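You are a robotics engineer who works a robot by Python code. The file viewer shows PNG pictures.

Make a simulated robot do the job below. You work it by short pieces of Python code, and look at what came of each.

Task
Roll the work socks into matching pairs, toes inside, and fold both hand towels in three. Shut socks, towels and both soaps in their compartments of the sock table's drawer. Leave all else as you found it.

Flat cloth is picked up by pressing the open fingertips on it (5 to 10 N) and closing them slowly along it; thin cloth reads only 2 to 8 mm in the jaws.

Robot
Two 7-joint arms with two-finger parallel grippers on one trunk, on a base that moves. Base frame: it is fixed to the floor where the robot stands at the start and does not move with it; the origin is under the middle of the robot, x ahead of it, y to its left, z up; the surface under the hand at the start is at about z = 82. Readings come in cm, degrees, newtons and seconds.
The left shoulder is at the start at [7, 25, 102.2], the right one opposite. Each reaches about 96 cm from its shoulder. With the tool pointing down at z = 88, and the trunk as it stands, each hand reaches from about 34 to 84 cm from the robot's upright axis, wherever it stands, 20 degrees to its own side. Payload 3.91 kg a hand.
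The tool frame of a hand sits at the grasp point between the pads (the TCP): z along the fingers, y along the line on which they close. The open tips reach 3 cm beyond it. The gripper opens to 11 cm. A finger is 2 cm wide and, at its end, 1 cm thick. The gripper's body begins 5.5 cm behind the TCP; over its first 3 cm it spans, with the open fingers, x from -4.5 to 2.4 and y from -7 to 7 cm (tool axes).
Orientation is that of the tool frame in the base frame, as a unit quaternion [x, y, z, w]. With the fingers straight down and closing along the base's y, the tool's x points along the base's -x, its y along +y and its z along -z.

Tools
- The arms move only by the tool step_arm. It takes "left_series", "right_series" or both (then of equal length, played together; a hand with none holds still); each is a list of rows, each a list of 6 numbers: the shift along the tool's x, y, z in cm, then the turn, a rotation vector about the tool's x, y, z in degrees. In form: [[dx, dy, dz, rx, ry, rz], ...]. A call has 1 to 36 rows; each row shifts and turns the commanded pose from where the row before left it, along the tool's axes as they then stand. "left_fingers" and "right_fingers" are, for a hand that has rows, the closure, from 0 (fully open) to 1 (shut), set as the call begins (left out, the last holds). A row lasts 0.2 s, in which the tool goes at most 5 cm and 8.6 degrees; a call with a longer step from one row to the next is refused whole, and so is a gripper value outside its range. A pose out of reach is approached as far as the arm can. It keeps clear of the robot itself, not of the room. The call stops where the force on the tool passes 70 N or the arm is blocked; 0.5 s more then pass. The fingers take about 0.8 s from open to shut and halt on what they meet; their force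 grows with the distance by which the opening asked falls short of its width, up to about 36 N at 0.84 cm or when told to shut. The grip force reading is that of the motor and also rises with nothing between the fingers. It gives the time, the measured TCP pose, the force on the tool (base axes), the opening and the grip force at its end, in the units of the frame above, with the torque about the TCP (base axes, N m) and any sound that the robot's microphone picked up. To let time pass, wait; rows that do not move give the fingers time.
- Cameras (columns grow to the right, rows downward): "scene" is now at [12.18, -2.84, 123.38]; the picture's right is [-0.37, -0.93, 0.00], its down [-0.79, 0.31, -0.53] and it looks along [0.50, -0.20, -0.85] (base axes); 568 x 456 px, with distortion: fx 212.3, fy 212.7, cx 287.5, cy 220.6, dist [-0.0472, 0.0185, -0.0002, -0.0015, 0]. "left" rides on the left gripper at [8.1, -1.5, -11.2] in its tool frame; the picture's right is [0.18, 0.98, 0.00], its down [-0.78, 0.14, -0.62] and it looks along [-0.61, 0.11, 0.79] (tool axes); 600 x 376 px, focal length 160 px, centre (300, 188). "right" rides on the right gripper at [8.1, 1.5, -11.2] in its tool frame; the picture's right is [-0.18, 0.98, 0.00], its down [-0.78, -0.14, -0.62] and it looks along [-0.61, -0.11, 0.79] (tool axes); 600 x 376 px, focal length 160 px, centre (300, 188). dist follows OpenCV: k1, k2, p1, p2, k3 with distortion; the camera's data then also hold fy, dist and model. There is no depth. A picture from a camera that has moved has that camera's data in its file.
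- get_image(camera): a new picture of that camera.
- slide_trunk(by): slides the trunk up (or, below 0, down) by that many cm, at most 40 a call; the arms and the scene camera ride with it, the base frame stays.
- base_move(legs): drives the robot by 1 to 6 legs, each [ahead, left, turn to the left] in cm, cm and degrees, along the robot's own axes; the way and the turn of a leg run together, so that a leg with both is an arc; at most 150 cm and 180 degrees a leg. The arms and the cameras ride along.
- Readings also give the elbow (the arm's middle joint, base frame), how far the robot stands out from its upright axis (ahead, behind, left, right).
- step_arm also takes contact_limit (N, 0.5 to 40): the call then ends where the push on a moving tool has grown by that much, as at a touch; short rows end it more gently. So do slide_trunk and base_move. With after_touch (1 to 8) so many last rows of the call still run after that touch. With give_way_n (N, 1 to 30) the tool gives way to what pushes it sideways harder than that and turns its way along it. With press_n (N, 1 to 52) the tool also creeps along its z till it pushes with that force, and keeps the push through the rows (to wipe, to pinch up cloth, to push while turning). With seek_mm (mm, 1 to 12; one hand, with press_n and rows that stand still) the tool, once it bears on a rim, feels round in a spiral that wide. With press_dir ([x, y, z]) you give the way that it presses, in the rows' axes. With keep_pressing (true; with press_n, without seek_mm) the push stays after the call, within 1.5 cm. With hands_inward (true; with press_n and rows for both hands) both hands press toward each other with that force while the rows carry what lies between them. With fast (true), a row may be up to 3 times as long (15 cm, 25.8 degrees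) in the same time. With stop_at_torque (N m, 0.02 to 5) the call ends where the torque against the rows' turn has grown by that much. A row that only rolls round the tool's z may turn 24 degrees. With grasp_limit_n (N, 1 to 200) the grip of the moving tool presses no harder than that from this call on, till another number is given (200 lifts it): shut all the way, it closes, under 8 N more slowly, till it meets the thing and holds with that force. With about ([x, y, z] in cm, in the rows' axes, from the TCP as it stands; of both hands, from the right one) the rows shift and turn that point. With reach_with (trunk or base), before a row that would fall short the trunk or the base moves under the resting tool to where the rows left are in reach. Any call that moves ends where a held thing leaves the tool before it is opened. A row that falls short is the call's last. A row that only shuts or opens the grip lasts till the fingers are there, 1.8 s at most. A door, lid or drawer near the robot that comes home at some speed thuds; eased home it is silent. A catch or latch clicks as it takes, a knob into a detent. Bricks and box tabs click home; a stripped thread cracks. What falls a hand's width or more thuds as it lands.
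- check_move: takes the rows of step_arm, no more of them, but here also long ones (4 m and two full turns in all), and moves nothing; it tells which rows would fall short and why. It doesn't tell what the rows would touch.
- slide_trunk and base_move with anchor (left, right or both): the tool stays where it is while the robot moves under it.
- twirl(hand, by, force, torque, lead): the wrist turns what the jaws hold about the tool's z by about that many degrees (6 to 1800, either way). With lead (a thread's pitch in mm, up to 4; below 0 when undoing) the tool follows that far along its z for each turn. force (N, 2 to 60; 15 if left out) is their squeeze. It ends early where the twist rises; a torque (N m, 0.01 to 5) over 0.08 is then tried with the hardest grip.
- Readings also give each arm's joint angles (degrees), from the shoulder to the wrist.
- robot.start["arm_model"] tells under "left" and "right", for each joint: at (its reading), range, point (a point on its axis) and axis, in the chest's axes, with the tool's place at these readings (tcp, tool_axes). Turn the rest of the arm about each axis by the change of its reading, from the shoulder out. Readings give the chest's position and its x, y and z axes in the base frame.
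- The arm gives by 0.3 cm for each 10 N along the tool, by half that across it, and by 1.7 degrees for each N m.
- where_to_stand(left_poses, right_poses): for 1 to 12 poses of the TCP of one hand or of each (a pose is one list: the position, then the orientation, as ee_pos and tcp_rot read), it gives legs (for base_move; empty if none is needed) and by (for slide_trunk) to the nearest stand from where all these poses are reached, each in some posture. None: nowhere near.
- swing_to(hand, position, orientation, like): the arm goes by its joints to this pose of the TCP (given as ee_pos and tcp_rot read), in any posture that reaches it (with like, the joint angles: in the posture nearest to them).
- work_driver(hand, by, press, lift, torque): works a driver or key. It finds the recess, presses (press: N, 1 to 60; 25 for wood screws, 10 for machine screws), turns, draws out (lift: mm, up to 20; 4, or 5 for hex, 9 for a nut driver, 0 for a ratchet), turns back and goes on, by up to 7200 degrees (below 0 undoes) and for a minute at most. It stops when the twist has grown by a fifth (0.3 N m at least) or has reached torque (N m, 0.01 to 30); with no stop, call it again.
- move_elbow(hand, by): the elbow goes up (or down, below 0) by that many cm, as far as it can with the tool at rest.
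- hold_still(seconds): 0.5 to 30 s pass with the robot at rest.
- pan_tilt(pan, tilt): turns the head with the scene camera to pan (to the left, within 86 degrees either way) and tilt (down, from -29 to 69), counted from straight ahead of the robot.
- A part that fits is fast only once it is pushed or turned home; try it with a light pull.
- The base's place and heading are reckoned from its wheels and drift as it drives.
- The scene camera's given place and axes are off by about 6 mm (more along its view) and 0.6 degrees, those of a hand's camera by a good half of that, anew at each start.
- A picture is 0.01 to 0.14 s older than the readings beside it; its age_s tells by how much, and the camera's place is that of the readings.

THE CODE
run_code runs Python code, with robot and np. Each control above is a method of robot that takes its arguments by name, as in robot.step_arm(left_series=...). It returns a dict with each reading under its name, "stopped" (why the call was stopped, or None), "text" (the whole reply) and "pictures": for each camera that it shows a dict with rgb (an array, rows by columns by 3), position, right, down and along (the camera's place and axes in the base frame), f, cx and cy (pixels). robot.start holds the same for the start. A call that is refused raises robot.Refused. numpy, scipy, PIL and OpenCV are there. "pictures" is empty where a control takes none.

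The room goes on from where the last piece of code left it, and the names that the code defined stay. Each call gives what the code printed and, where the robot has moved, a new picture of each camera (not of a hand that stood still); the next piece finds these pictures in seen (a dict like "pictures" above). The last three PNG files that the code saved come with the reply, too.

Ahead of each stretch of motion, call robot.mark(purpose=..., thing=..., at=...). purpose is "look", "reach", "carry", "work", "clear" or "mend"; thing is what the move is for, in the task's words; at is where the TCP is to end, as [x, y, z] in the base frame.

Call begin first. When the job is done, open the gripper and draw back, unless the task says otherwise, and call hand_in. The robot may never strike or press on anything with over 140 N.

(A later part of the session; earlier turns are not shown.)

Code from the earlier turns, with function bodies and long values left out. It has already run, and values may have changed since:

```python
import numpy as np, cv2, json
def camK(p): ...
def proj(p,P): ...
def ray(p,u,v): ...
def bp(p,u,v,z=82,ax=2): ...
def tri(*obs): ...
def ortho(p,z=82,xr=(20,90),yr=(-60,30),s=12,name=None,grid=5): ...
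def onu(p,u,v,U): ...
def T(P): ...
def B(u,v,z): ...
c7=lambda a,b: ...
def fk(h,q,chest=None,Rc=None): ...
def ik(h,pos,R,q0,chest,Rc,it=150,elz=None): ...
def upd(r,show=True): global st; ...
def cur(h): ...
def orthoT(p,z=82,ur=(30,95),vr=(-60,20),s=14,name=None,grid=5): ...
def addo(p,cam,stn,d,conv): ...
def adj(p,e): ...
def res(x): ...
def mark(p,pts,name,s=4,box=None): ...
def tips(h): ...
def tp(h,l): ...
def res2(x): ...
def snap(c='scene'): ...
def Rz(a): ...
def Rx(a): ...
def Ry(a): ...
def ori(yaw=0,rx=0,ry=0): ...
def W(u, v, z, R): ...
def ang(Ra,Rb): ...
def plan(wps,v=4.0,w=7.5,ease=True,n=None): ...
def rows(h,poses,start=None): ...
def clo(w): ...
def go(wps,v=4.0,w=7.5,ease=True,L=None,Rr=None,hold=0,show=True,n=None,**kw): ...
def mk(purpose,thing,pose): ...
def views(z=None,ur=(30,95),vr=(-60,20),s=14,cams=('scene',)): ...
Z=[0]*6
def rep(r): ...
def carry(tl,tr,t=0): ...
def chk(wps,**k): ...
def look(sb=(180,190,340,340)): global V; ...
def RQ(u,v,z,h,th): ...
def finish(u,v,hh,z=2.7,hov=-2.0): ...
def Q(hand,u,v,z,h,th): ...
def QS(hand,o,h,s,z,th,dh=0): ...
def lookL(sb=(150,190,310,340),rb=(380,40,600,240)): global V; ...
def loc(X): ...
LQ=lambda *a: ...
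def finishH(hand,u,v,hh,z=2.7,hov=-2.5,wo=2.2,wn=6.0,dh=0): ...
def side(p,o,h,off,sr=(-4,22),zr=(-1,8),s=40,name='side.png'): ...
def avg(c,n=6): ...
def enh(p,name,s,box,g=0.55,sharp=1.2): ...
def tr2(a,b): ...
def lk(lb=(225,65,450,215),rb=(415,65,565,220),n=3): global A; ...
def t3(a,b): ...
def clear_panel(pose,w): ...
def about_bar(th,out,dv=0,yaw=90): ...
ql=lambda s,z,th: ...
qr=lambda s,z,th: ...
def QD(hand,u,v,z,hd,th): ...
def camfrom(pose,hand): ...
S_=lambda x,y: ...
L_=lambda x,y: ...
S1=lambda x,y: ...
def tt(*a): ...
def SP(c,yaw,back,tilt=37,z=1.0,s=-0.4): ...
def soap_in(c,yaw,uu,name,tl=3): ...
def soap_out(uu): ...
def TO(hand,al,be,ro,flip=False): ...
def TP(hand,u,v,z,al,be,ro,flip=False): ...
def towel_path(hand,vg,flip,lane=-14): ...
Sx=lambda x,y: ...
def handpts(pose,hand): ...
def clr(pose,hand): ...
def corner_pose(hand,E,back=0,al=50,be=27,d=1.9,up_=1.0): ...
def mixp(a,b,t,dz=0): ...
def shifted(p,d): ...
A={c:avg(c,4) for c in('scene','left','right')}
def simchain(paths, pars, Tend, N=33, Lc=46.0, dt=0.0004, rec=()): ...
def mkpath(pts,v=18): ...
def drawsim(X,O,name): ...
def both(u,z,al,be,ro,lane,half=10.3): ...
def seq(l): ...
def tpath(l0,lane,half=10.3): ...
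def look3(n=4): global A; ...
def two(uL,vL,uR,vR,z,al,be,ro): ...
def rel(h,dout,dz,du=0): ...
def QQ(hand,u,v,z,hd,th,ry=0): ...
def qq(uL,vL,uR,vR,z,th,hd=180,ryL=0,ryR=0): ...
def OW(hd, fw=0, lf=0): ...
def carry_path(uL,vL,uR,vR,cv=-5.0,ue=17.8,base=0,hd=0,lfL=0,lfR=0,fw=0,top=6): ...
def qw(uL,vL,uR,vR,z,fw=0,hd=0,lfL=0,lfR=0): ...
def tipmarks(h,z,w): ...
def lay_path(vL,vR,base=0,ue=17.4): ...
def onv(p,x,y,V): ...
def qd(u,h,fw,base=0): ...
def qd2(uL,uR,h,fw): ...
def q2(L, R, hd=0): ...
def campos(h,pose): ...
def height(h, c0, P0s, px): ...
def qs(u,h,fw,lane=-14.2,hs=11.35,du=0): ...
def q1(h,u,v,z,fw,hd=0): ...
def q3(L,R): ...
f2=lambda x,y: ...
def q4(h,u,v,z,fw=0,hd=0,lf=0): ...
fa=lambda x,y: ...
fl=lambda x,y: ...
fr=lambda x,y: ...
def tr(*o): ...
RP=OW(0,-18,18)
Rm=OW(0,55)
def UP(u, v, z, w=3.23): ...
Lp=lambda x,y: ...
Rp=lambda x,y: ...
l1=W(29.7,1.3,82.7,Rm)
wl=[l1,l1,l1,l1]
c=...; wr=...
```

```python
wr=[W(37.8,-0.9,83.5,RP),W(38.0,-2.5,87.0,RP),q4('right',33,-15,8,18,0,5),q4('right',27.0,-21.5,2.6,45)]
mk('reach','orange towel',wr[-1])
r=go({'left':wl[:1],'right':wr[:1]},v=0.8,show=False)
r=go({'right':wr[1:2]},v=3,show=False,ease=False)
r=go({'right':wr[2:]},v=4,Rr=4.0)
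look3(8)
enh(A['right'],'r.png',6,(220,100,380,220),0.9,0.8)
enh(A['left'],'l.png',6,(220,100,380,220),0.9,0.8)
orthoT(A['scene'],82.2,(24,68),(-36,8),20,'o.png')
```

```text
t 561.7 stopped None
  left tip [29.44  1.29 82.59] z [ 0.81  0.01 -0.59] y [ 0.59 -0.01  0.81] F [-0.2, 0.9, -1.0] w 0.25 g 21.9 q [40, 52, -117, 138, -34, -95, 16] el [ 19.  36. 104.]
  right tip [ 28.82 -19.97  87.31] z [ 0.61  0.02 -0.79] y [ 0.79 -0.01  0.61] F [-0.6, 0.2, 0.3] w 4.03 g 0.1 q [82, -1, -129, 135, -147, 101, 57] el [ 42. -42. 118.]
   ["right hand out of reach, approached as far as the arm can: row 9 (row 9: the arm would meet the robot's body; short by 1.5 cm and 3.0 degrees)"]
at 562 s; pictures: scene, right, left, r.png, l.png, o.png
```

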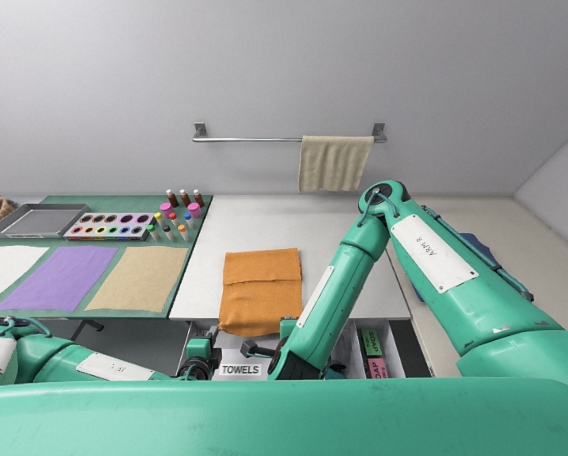

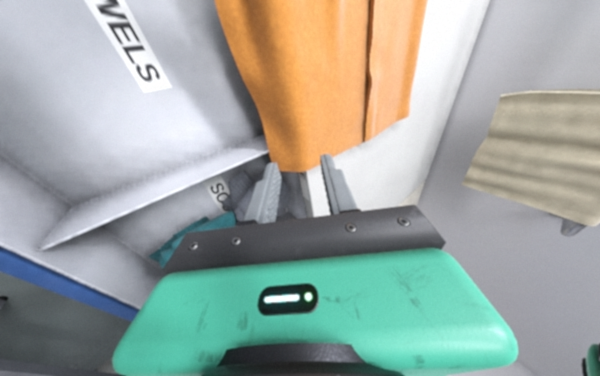

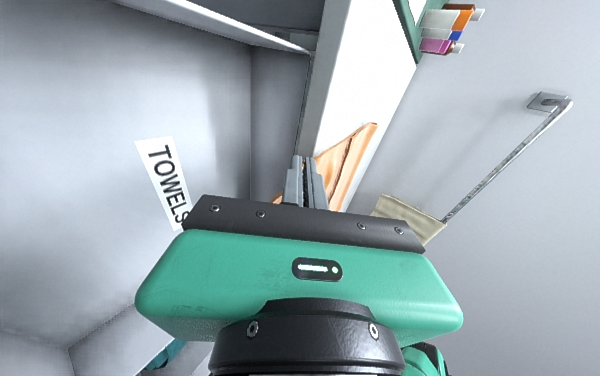

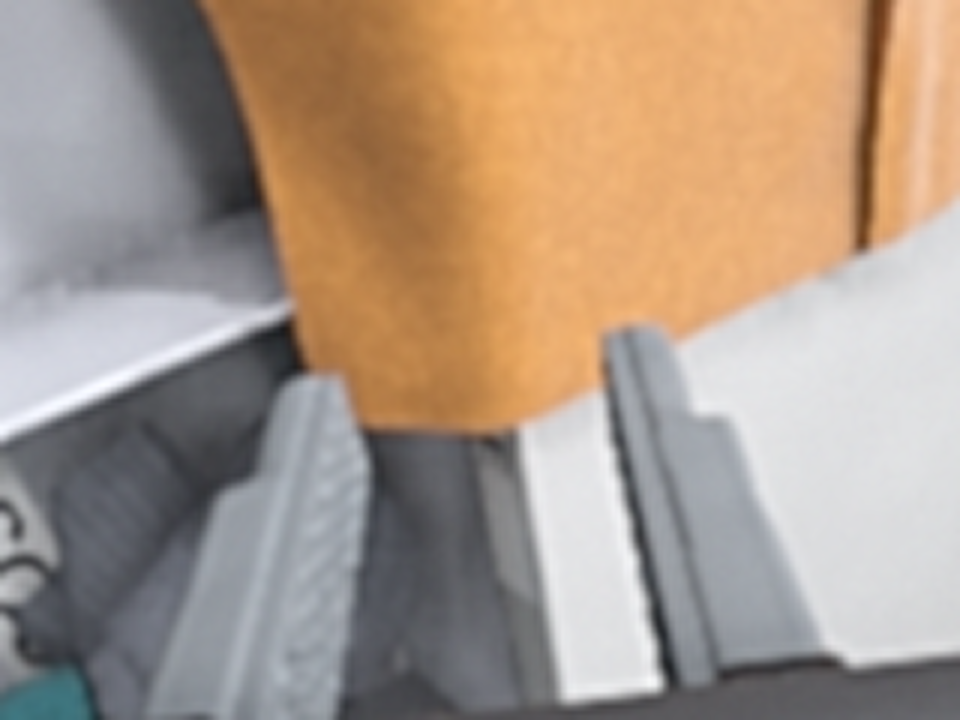

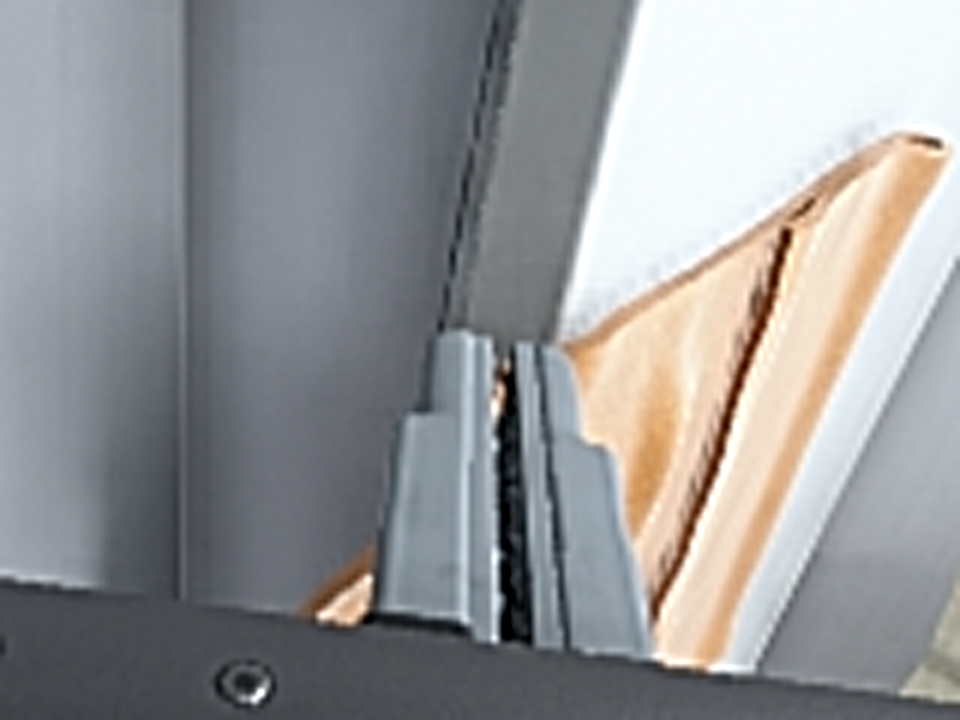

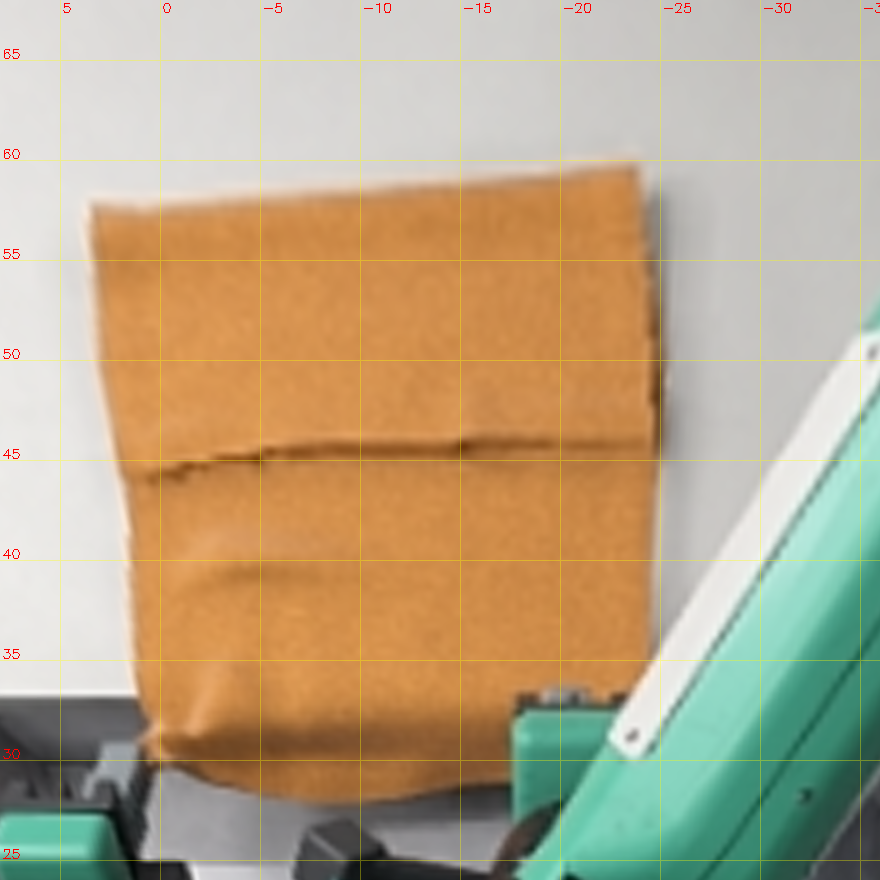

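```python
Rp=lambda x,y:(A['right'],220+x/6-0.5,100+y/6-0.5)
print('side on table',T(bp(*Rp(520,425),82.2)).round(2),T(bp(*Rp(700,335),82.2)).round(2),T(bp(*Rp(860,252),82.2)).round(2))
for V in (-23.5,-24,-24.5):
    print(V,[np.round(onv(*Rp(x,y),V),2) for x,y in ((318,425),(365,428),(450,432))])
for fw in (30,38,45):
  for u,z in ((29.5,-0.5),(31,-1.5),(28,0)):
    c=chk({'right':[q4('right',28.3,-22.3,2.5,min(fw,38)),q4('right',u,-22.6,z,fw)]}); print(fw,u,z,c['text'][:130].replace('\n',' | '))
```

```text
side on table [ 32.81 -24.04  82.2 ] [ 39.07 -24.35  82.2 ] [ 46.   -24.59  82.2 ]
-23.5 [array([ 29.23, -23.5 ,  78.64]), array([ 29.9 , -23.5 ,  79.85]), array([ 31.09, -23.5 ,  81.83])]
-24 [array([ 29.57, -24.  ,  77.72]), array([ 30.28, -24.  ,  78.98]), array([ 31.52, -24.  ,  81.05])]
-24.5 [array([ 29.92, -24.5 ,  76.8 ]), array([ 30.66, -24.5 ,  78.11]), array([ 31.95, -24.5 ,  80.27])]
3 rows: every row is in reach
30 29.5 -0.5 every row is in reach
3 rows: every row is in reach
30 31 -1.5 every row is in reach
2 rows: every row is in reach
30 28 0 every row is in reach
2 rows: every row is in reach
38 29.5 -0.5 every row is in reach
3 rows: every row is in reach
38 31 -1.5 every row is in reach
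2 rows: every row is in reach
38 28 0 every row is in reach
2 rows: every row is in reach
45 29.5 -0.5 every row is in reach
3 rows: every row is in reach
45 31 -1.5 every row is in reach
2 rows: every row is in reach
45 28 0 every row is in reach
at 562 s; pictures: scene
```

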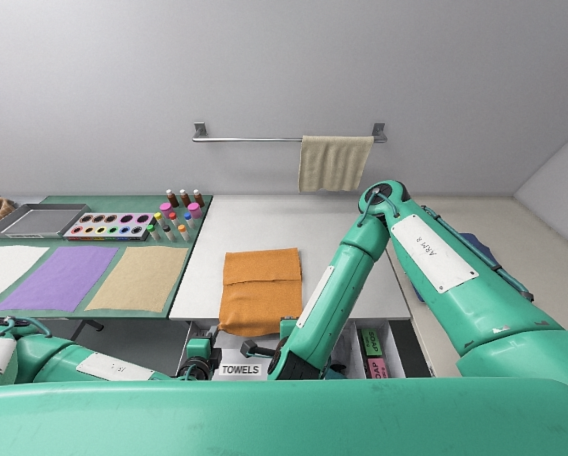

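```python
w=[q4('right',35,-17,5.5,20),q4('right',41.8,-13.5,2.2,0)]
c=chk({'right':w}); print(c['text'][:100])
mk('mend','orange towel',w[-1])
r=go({'right':w},v=4,show=False)
r=go({'right':[q4('right',41.8,-13.5,-0.3,0)]},v=0.9,contact_limit=4)
pr=T(cur('right')[0]+3*cur('right')[1][:,2])
wr=[W(pr[0]+2.9,pr[1]+0.1,pr[2]-0.08,OW(0,0))]
wl=[W(32.0,1.4,83.3,Rm)]
r=go({'left':wl,'right':wr},v=1.0)
look3(6)
orthoT(A['scene'],82.2,(24,68),(-36,8),20,'o.png')
enh(A['left'],'l.png',6,(220,100,380,220),0.9,0.8)
```

```text
6 rows: every row is in reach
every row is in reach
t 565.0 stopped stopped in row 4 (right hand): the force on the tool changed by as much as was asked; the commanded pose now lies on the row's line, as far along as the tool got
  left tip [29.44  1.33 82.59] z [ 0.81  0.01 -0.59] y [ 0.59 -0.01  0.81] F [0.0, 1.0, -0.9] w 0.25 g 22.6 q [40, 52, -117, 139, -34, -95, 16] el [ 19.  36. 104.]
  right tip [ 41.84 -13.46  82.8 ] z [ 0. -0. -1.] y [1. 0. 0.] F [-0.1, 0.2, 2.8] w 4.03 g 0.1 q [83, 8, -113, 99, -102, 68, 5] el [ 42. -48. 119.]
t 566.3 stopped None
  left tip [31.93  1.35 83.39] z [ 0.82 -0.   -0.57] y [0.57 0.   0.82] F [-1.3, 0.9, 0.3] w 0.25 g 22.4 q [42, 52, -114, 138, -32, -92, 16] el [ 20.  37. 105.]
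  right tip [ 44.57 -13.41  82.81] z [ 0.  0. -1.] y [1. 0. 0.] F [-1.1, 0.0, 3.3] w 4.03 g 0.0 q [83, 8, -112, 95, -100, 68, 0] el [ 42. -48. 119.]
at 566 s; pictures: scene, right, left, o.png, l.png
```

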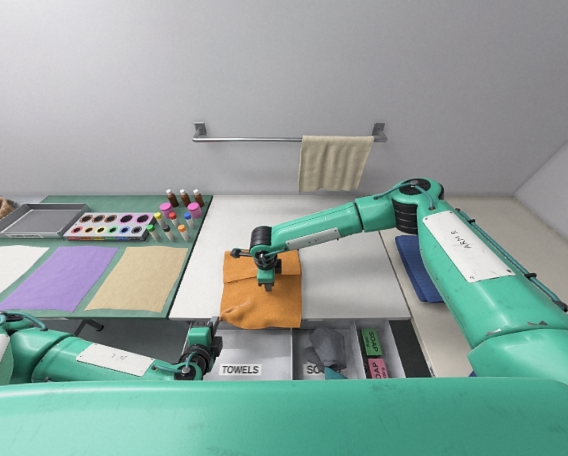

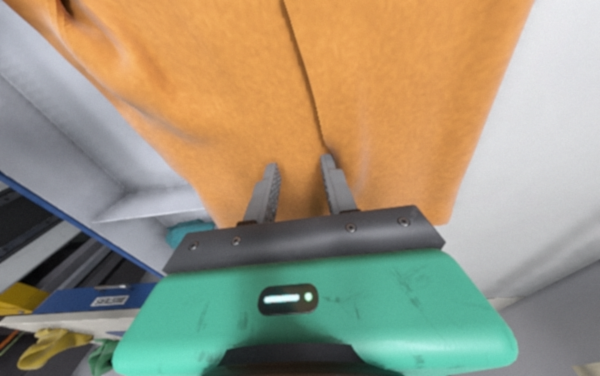

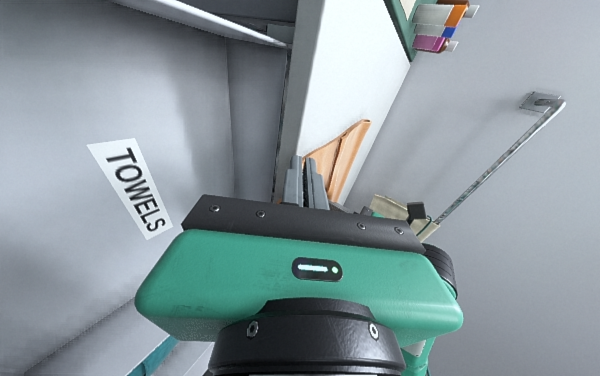

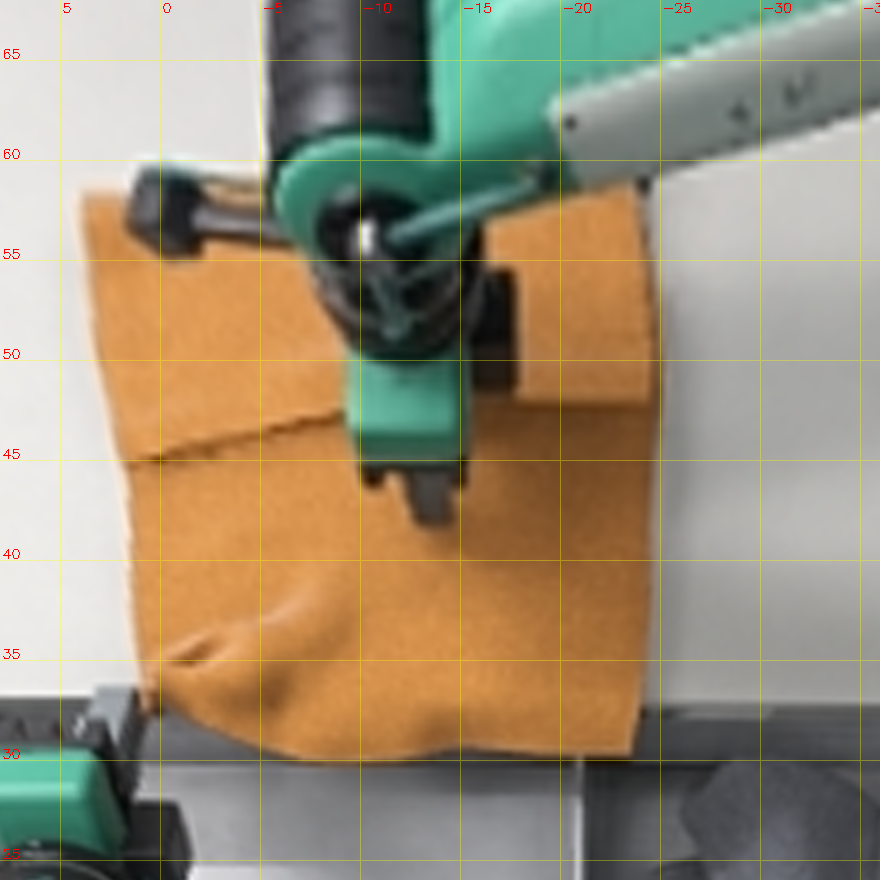

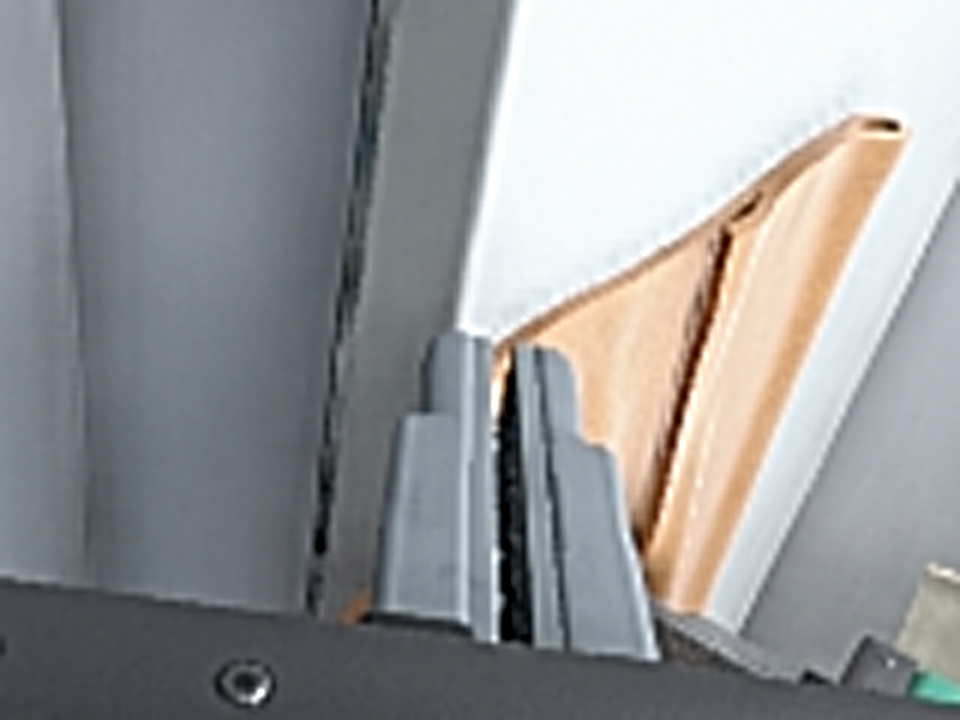

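```python
w=[q4('right',43.5,-14,3.5,0),q4('right',35,-20,5.5,20),q4('right',29.0,-22.3,1.6,42)]
c=chk({'right':w}); print(c['text'][:200])
if 'every row' in c['text']:
    mk('reach','orange towel',w[-1])
    r=go({'right':w},v=4)
    look3(8)
    enh(A['right'],'r.png',8,(235,120,355,210),0.9,0.8)
    orthoT(A['scene'],82.2,(24,68),(-36,8),20,'o.png')
```

```text
8 rows: every row is in reach
every row is in reach
t 568.3 stopped None
  left tip [31.97  1.36 83.36] z [ 0.82 -0.   -0.57] y [0.57 0.   0.82] F [-1.0, 1.0, 0.2] w 0.25 g 22.0 q [42, 53, -114, 138, -32, -92, 16] el [ 20.  37. 105.]
  right tip [ 29.14 -22.27  83.97] z [ 0.67  0.   -0.75] y [ 0.75 -0.    0.67] F [-0.7, 0.3, 0.2] w 4.03 g 0.2 q [78, 0, -135, 133, -155, 104, 58] el [ 42. -43. 115.]
at 568 s; pictures: scene, right, r.png, o.png
```

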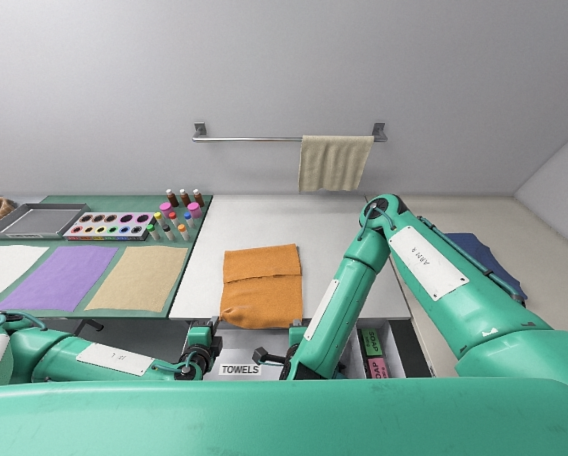

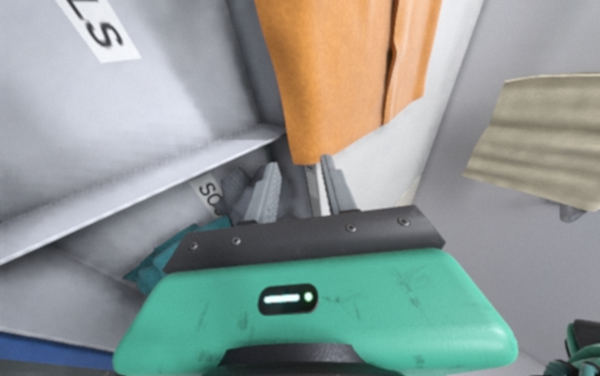

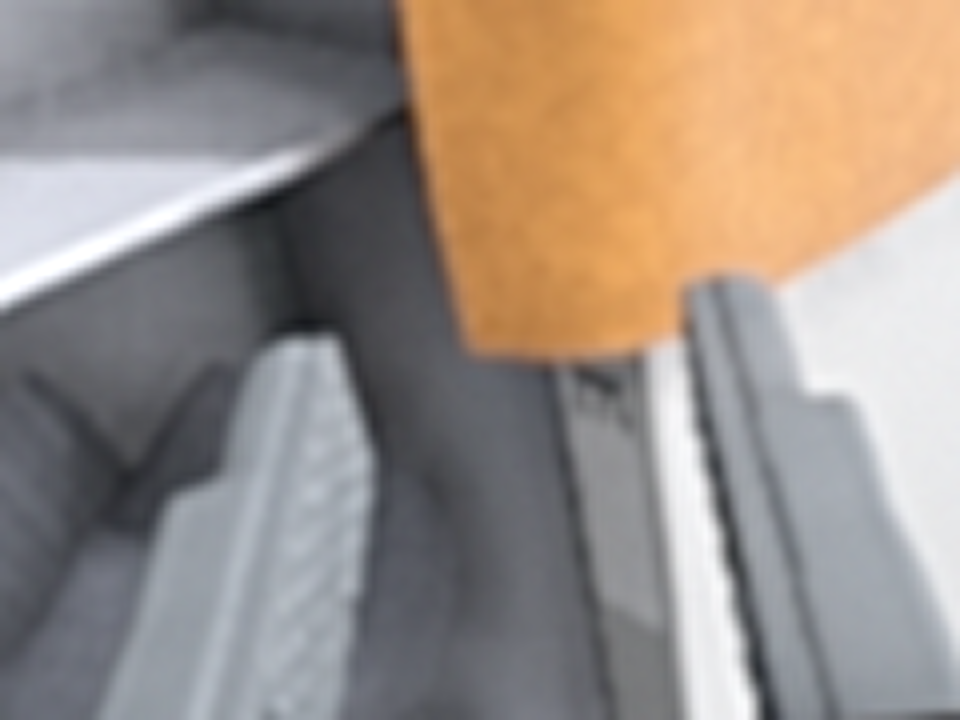

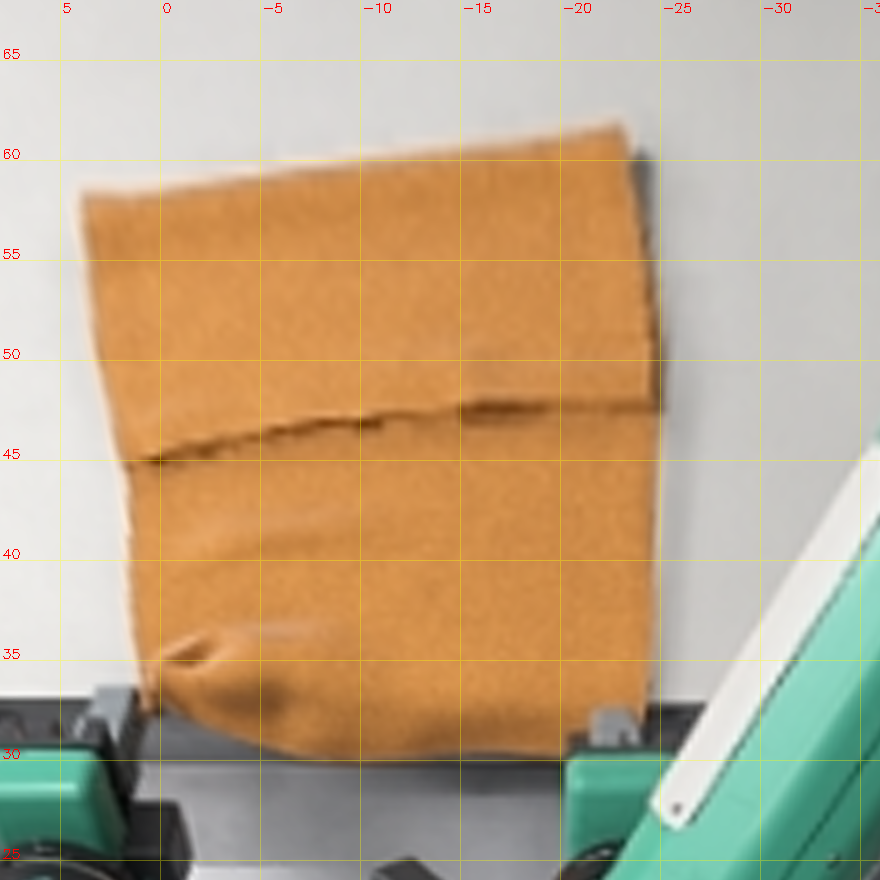

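```python
Rp=lambda x,y:(A['right'],235+x/8-0.5,120+y/8-0.5)
px=proj(A['scene'],B(30.3,-23.55,82.2)); print(px)
P,e=tri(Rp(470,355),(A['scene'],px[0],px[1])); print(T(P),e)
print('table edge',T(bp(*Rp(650,350),81.75)).round(2),T(bp(*Rp(690,700),81.75)).round(2))
print('side',T(bp(*Rp(650,347),82.1)).round(2),T(bp(*Rp(950,180),82.1)).round(2))
for V in (-23.3,-23.6,-24): print(V,np.round(onv(*Rp(470,355),V),2),np.round(onv(*Rp(560,360),V),2))
```

```text
[299.61634944 326.68674791]
[ 30.81943016 -23.68969696  80.3832367 ] [0.06, 0.06]
table edge [ 33.2  -24.44  81.75] [ 33.   -32.07  81.75]
side [ 32.89 -24.13  82.1 ] [ 40.73 -24.57  82.1 ]
-23.3 [ 30.34 -23.3   81.03] [ 30.95 -23.3   82.34]
-23.6 [ 30.65 -23.6   80.56] [ 31.28 -23.6   81.91]
-24 [ 31.07 -24.    79.92] [ 31.72 -24.    81.33]
at 568 s; pictures: none, as the robot has not moved
```

```python
Rr_=OW(0,42)
yv=np.array([np.cos(np.radians(42)),0,np.sin(np.radians(42))])
def LO(u,v,z,w=6.2):
    c=np.array([u,v,z])+yv*w/2
    return W(c[0],c[1],c[2],Rr_)
w=[LO(28.8,-22.6,81.3),LO(30.6,-22.6,79.5),LO(31.7,-22.6,79.0)]
w2=[LO(32.0,-22.6,80.5),LO(32.1,-22.5,82.2)]
c=chk({'right':w+w2}); print(c['text'][:200])
if 'every row' in c['text']:
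    mk('reach','orange towel',w2[-1])
    r=go({'right':w},v=1.6,Rr=6.2,contact_limit=4)
    look3(4)
    enh(A['right'],'r0.png',8,(235,120,355,210),0.9,0.8)
    if not r['stopped']:
        r=go({'right':w2},v=1.5,contact_limit=4)
        look3(6)
        enh(A['right'],'r.png',8,(235,120,355,210),0.9,0.8)
```

```text
3 rows: every row is in reach
every row is in reach
t 571.0 stopped None
  left tip [31.97  1.35 83.35] z [ 0.82 -0.   -0.57] y [0.57 0.   0.82] F [-1.1, 1.0, 0.4] w 0.25 g 22.8 q [42, 53, -114, 138, -32, -92, 16] el [ 20.  37. 105.]
  right tip [ 34.06 -22.66  81.12] z [ 0.67  0.   -0.74] y [0.74 0.   0.67] F [-0.7, 0.1, 0.2] w 6.23 g 0.0 q [80, 3, -137, 127, -158, 95, 54] el [ 42. -45. 116.]
t 572.7 stopped None
  left tip [31.96  1.37 83.34] z [ 0.82 -0.   -0.57] y [0.57 0.   0.82] F [-1.1, 1.1, 0.6] w 0.25 g 22.1 q [42, 53, -114, 138, -32, -92, 16] el [ 20.  37. 105.]
  right tip [ 34.34 -22.55  84.26] z [ 0.67 -0.01 -0.74] y [0.74 0.   0.67] F [-0.7, 0.0, 0.1] w 6.23 g 0.0 q [83, 4, -134, 130, -154, 96, 54] el [ 42. -45. 119.]
at 573 s; pictures: scene, right, r0.png, r.png
```

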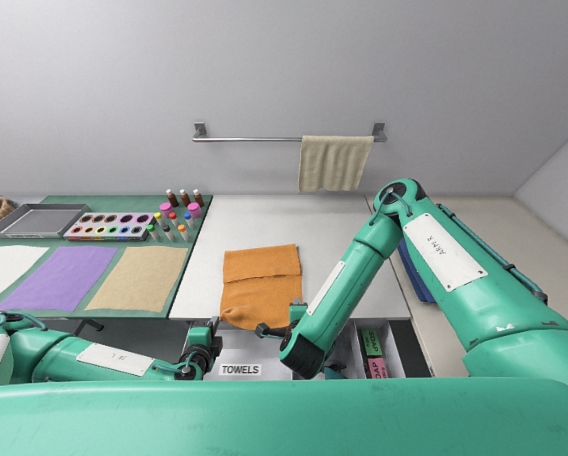

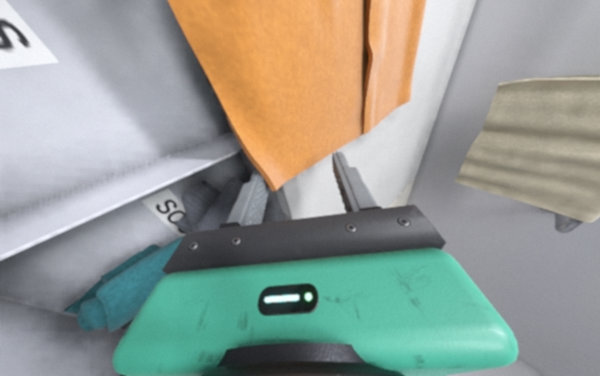

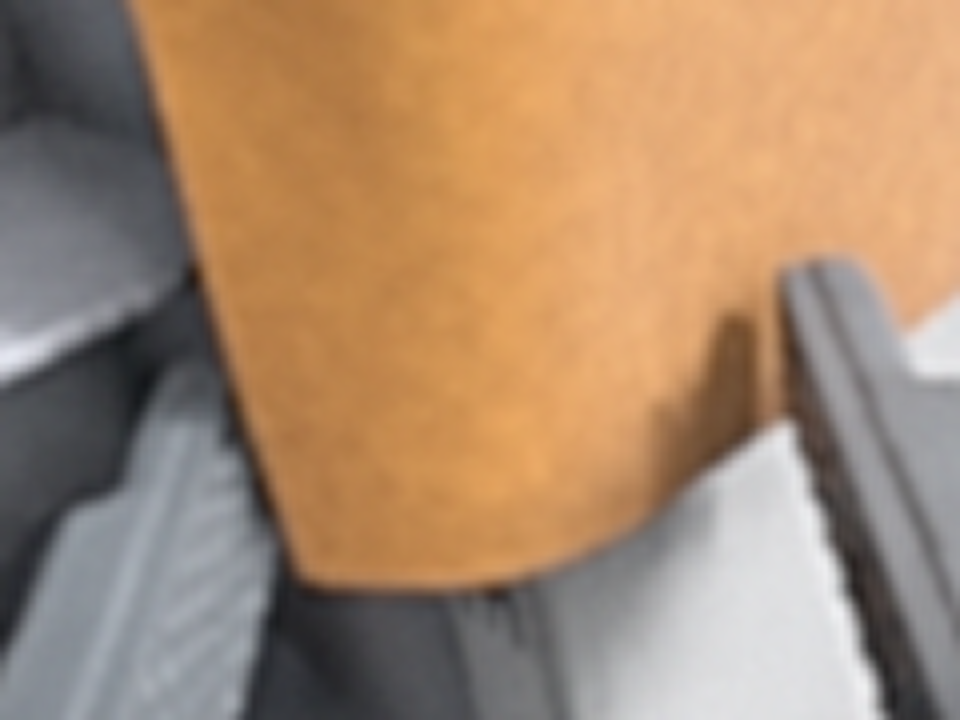

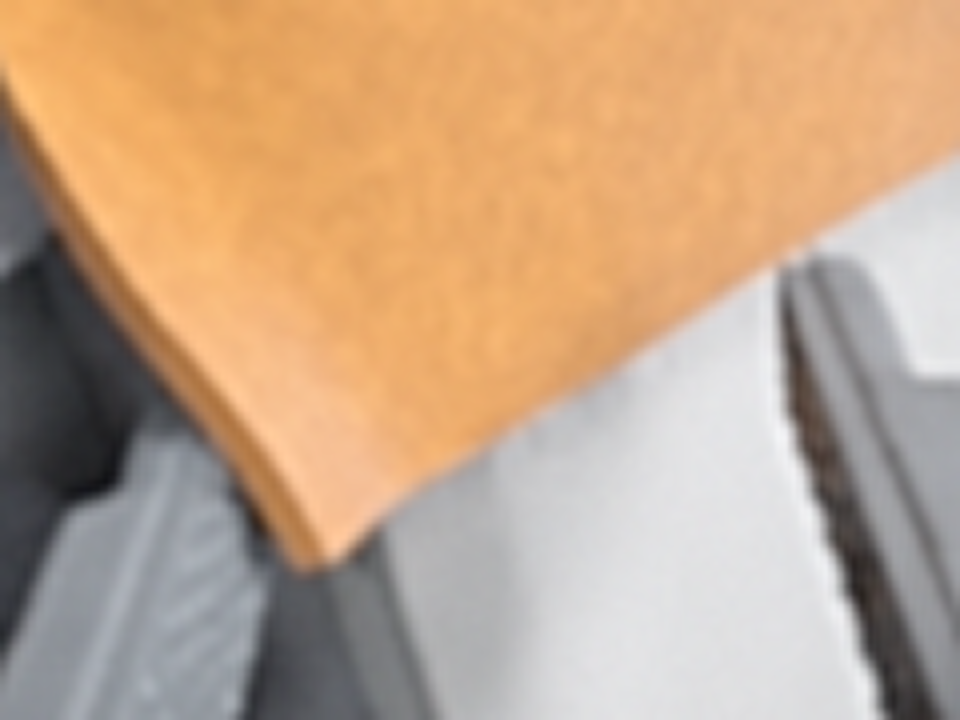

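```python
r=upd(robot.step_arm(right_series=[Z,[0,-0.4,0,0,0,0],[0,-0.4,0,0,0,0],[0,-0.3,0,0,0,0],Z,Z,Z],right_fingers=1.0,grasp_limit_n=15))
look3(6)
enh(A['right'],'r.png',8,(235,120,355,210),0.9,0.8)
orthoT(A['scene'],82.2,(24,68),(-36,8),20,'o.png')
```

```text
t 577.2 stopped None
  left tip [31.97  1.36 83.35] z [ 0.82  0.   -0.57] y [0.57 0.   0.82] F [-1.1, 0.9, 0.4] w 0.25 g 22.2 q [42, 53, -114, 138, -32, -92, 16] el [ 20.  37. 105.]
  right tip [ 33.58 -22.49  83.53] z [ 0.67 -0.01 -0.74] y [ 0.74 -0.    0.67] F [-0.5, 0.0, 0.3] w 0.3 g 15.1 q [81, 3, -135, 129, -155, 98, 54] el [ 42. -45. 118.]
at 577 s; pictures: scene, right, r.png, o.png
```

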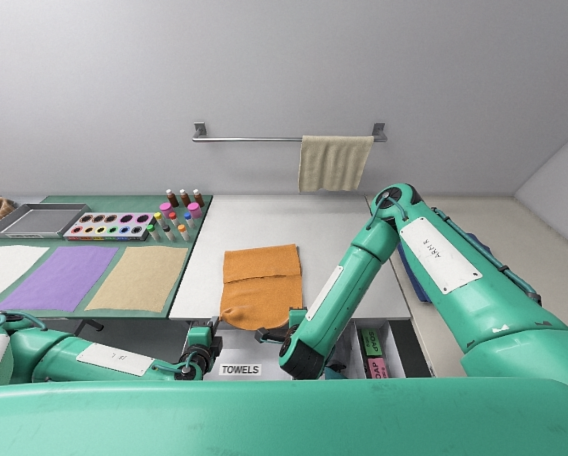

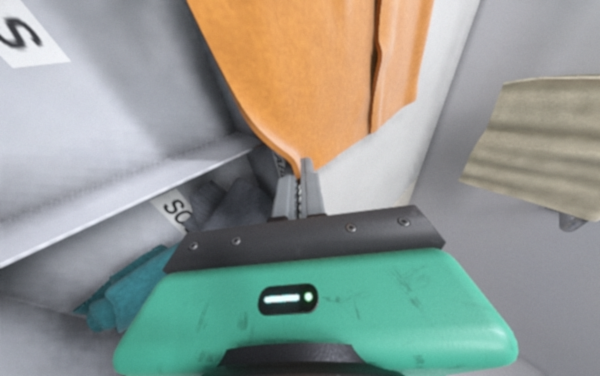

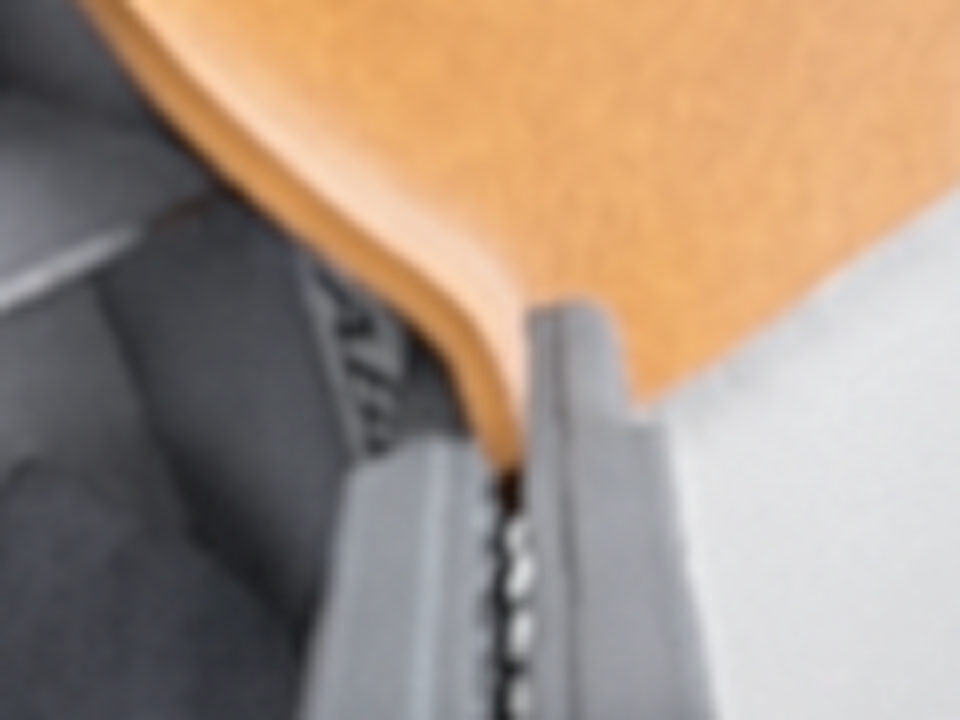

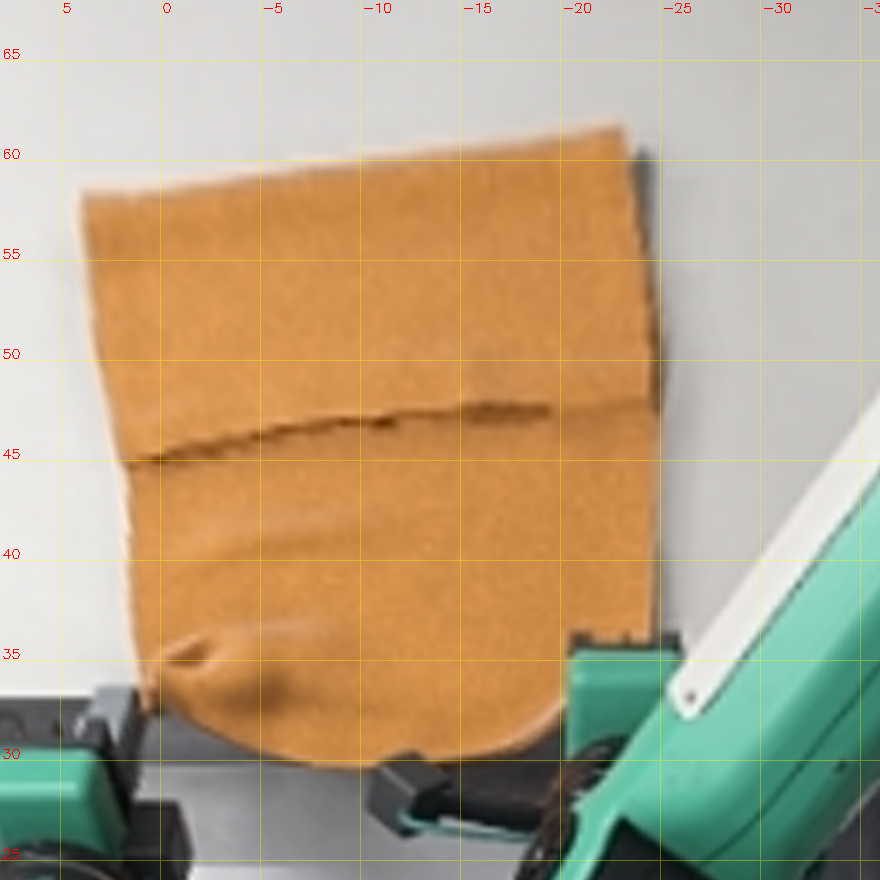

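```python
def arcp(fe=-38):
    L=[(32.5,1.3,5.0,42),(36.5,1.5,9.0,22),(43,1.9,10.8,0),(50,2.4,9.0,-20),(55.0,2.8,5.6,fe+5),(56.8,2.9,2.9,fe)]
    R=[(35.0,-22.6,4.6,34),(39,-22.7,8.4,18),(45.5,-22.6,10.0,0),(52,-22.3,8.4,-20),(56.6,-22.0,5.2,fe+5),(58.4,-21.9,2.7,fe)]
    return {'left':[q4('left',*a) for a in L],'right':[q4('right',*a) for a in R]}
for fe in (-45,-38,-30):
    w=arcp(fe); c=chk(w); print(fe,c['text'][:200].replace('\n',' | '),clr(w['left'][-1],'left'))
```

```text
16 rows: left hand would fall short: row 3, 4, 5, 6, 7, 8 (row 3: joint 4 at its end (1 is at the shoulder); short by 1.7 cm and 5.0 degrees; another posture of the arm reaches the last pose; with reach_with the robot looks for a place from which the rows are in reach)
right hand would fall short: row 16 (row 16: the arm is stretched; short by 0.9 cm and 1.0 degrees; the last pose is in reach with the trunk moved by -5.0 cm; with reach_with the robot looks for a place from which the rows are in reach)
-45 left hand would fall short: row 3, 4, 5, 6, 7, 8 (row 3: joint 4 at its end (1 is at the shoulder); short by 1.7 cm and 5.0 degrees; another posture of the arm reaches the last pose; with reach_with t (9.1, 3.8, 79.4)
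15 rows: left hand would fall short: row 3, 4, 5, 6, 7, 8, 9 (row 3: joint 4 at its end (1 is at the shoulder); short by 1.8 cm and 6.0 degrees; another posture of the arm reaches the last pose; with reach_with the robot looks for a place from which the rows are in reach)
-38 left hand would fall short: row 3, 4, 5, 6, 7, 8, 9 (row 3: joint 4 at its end (1 is at the shoulder); short by 1.8 cm and 6.0 degrees; another posture of the arm reaches the last pose; with reach_wit (9.5, 5.2, 77.4)
14 rows: left hand would fall short: row 3, 4, 5, 6, 7, 8 (row 3: joint 4 at its end (1 is at the shoulder); short by 2.2 cm and 7.0 degrees; another posture of the arm reaches the last pose; with reach_with the robot looks for a place from which the rows are in reach)
-30 left hand would fall short: row 3, 4, 5, 6, 7, 8 (row 3: joint 4 at its end (1 is at the shoulder); short by 2.2 cm and 7.0 degrees; another posture of the arm reaches the last pose; with reach_with t (10.1, 6.7, 74.6)
at 577 s; pictures: scene
```

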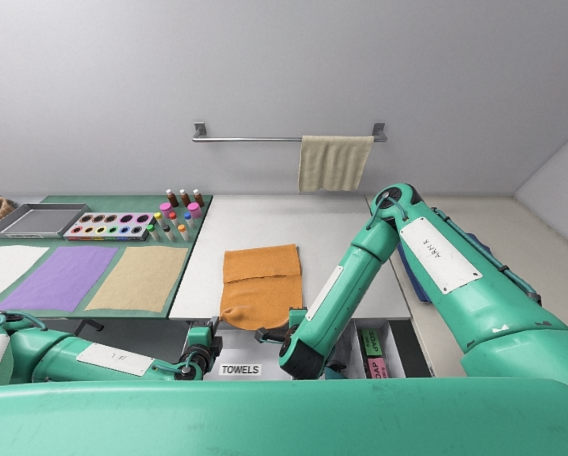

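```python
def arcp(fe=-38,lf=0,k=0):
    L=[(35+k,1.3,3.6,44,0,lf/2),(39+k,1.5,6.8,24,0,lf),(44.5+k/2,1.9,9.0,0,0,lf),(50.5,2.4,8.2,-20,0,lf/2),(55.0,2.8,5.4,fe+5),(56.8,2.9,2.9,fe)]
    R=[(36.0,-22.6,4.0,34),(40.5,-22.7,7.2,18),(46.5,-22.6,9.0,0),(52.3,-22.3,8.0,-20),(56.6,-22.0,5.1,fe+5),(58.4,-21.9,2.7,fe)]
    return {'left':[q4('left',*a) for a in L],'right':[q4('right',*a) for a in R]}
for lf in (0,12,22):
  for k in (0,1.5):
    w=arcp(-38,lf,k); c=chk(w); print(lf,k,c['text'][:130].replace('\n',' | '))
```

```text
15 rows: every row is in reach
0 0 every row is in reach
15 rows: every row is in reach
0 1.5 every row is in reach
15 rows: every row is in reach
12 0 every row is in reach
15 rows: every row is in reach
12 1.5 every row is in reach
17 rows: every row is in reach
22 0 every row is in reach
17 rows: every row is in reach
22 1.5 every row is in reach
at 577 s; pictures: scene
```

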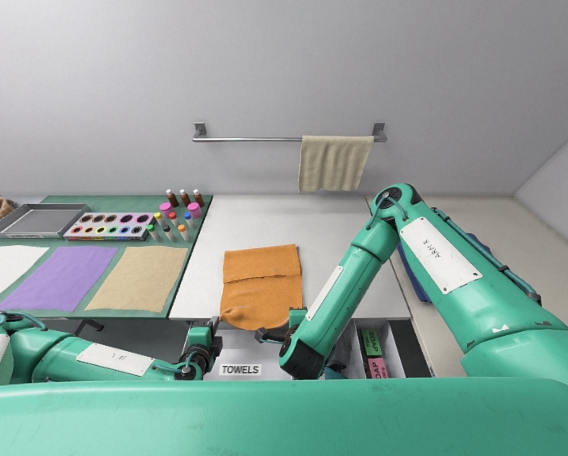

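```python
def arcp(fe=-38,lf=0,k=0):
    L=[(32.8+k,1.3,4.4,36,0,lf*.6),(36.5+k,1.5,8.0,12,0,lf),(43+k/2,1.9,10.0,-8,0,lf*.7),(50,2.4,8.6,-24,0,lf*.3),(55.0,2.8,5.5,fe+4),(56.8,2.9,2.9,fe)]
    R=[(34.8,-22.6,4.2,28),(38.8,-22.7,7.6,10),(45.2,-22.6,9.4,-8),(51.8,-22.3,8.2,-24),(56.6,-22.0,5.2,fe+4),(58.4,-21.9,2.7,fe)]
    return {'left':[q4('left',*a) for a in L],'right':[q4('right',*a) for a in R]}
for lf in (0,12,22,-15):
  for k in (0,1.0):
    w=arcp(-38,lf,k); c=chk(w); print(lf,k,c['text'][:130].replace('\n',' | '))
```

```text
15 rows: left hand would fall short: row 3, 4, 5 (row 3: joint 4 at its end (1 is at the shoulder); short by 0.3 cm and 1.0 degrees; another posture of the arm reaches the last pose; with reach_with the robot looks for a place from which the rows are in reach)
0 0 left hand would fall short: row 3, 4, 5 (row 3: joint 4 at its end (1 is at the shoulder); short by 0.3 cm and 1.0 degrees; anothe
15 rows: every row is in reach
0 1.0 every row is in reach
15 rows: every row is in reach
12 0 every row is in reach
15 rows: every row is in reach
12 1.0 every row is in reach
16 rows: every row is in reach
22 0 every row is in reach
16 rows: every row is in reach
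22 1.0 every row is in reach
16 rows: left hand would fall short: row 4, 5, 6, 7, 8 (row 4: joint 4 at its end (1 is at the shoulder); short by 1.5 cm and 7.0 degrees; another posture of the arm reaches the last pose; with reach_with the robot looks for a place from which the rows are in reach)
-15 0 left hand would fall short: row 4, 5, 6, 7, 8 (row 4: joint 4 at its end (1 is at the shoulder); short by 1.5 cm and 7.0 degrees; 
16 rows: every row is in reach
-15 1.0 every row is in reach
at 577 s; pictures: scene
```

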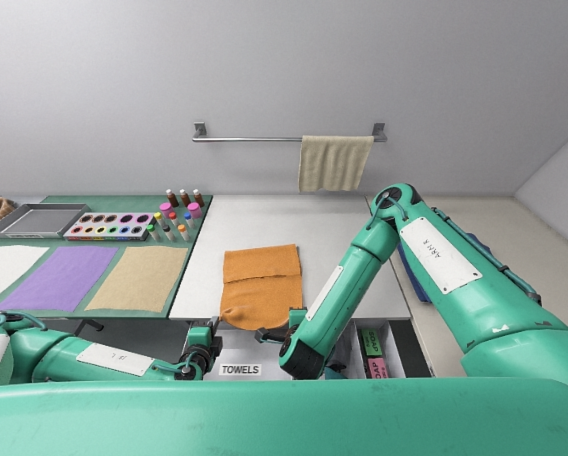

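```python
w=arcp(-38,12,0.2)
w5={h:w[h][:5] for h in w}
mk('work','orange towel',w['right'][-1])
r=go(w5,v=3.0,w=6.5)
look3(6)
enh(A['right'],'r.png',2,(0,0,600,376),0.9,0.8)
enh(A['left'],'l.png',2,(0,0,600,376),0.9,0.8)
orthoT(A['scene'],82.8,(28,72),(-36,10),20,'o.png')
```

```text
t 581.2 stopped None
  left tip [54.94  2.79 87.41] z [-0.56  0.01 -0.83] y [ 0.83  0.   -0.56] F [0.1, -0.1, 1.1] w 0.25 g 21.9 q [71, 29, -86, 67, 97, -106, -51] el [ 37.  24. 114.]
  right tip [ 56.58 -21.99  87.67] z [-0.56 -0.   -0.83] y [ 0.83  0.   -0.56] F [-0.2, 0.4, 0.2] w 0.3 g 14.4 q [82, 5, -108, 50, -61, 95, -48] el [ 43. -45. 119.]
at 582 s; pictures: scene, right, left, r.png, l.png, o.png
```

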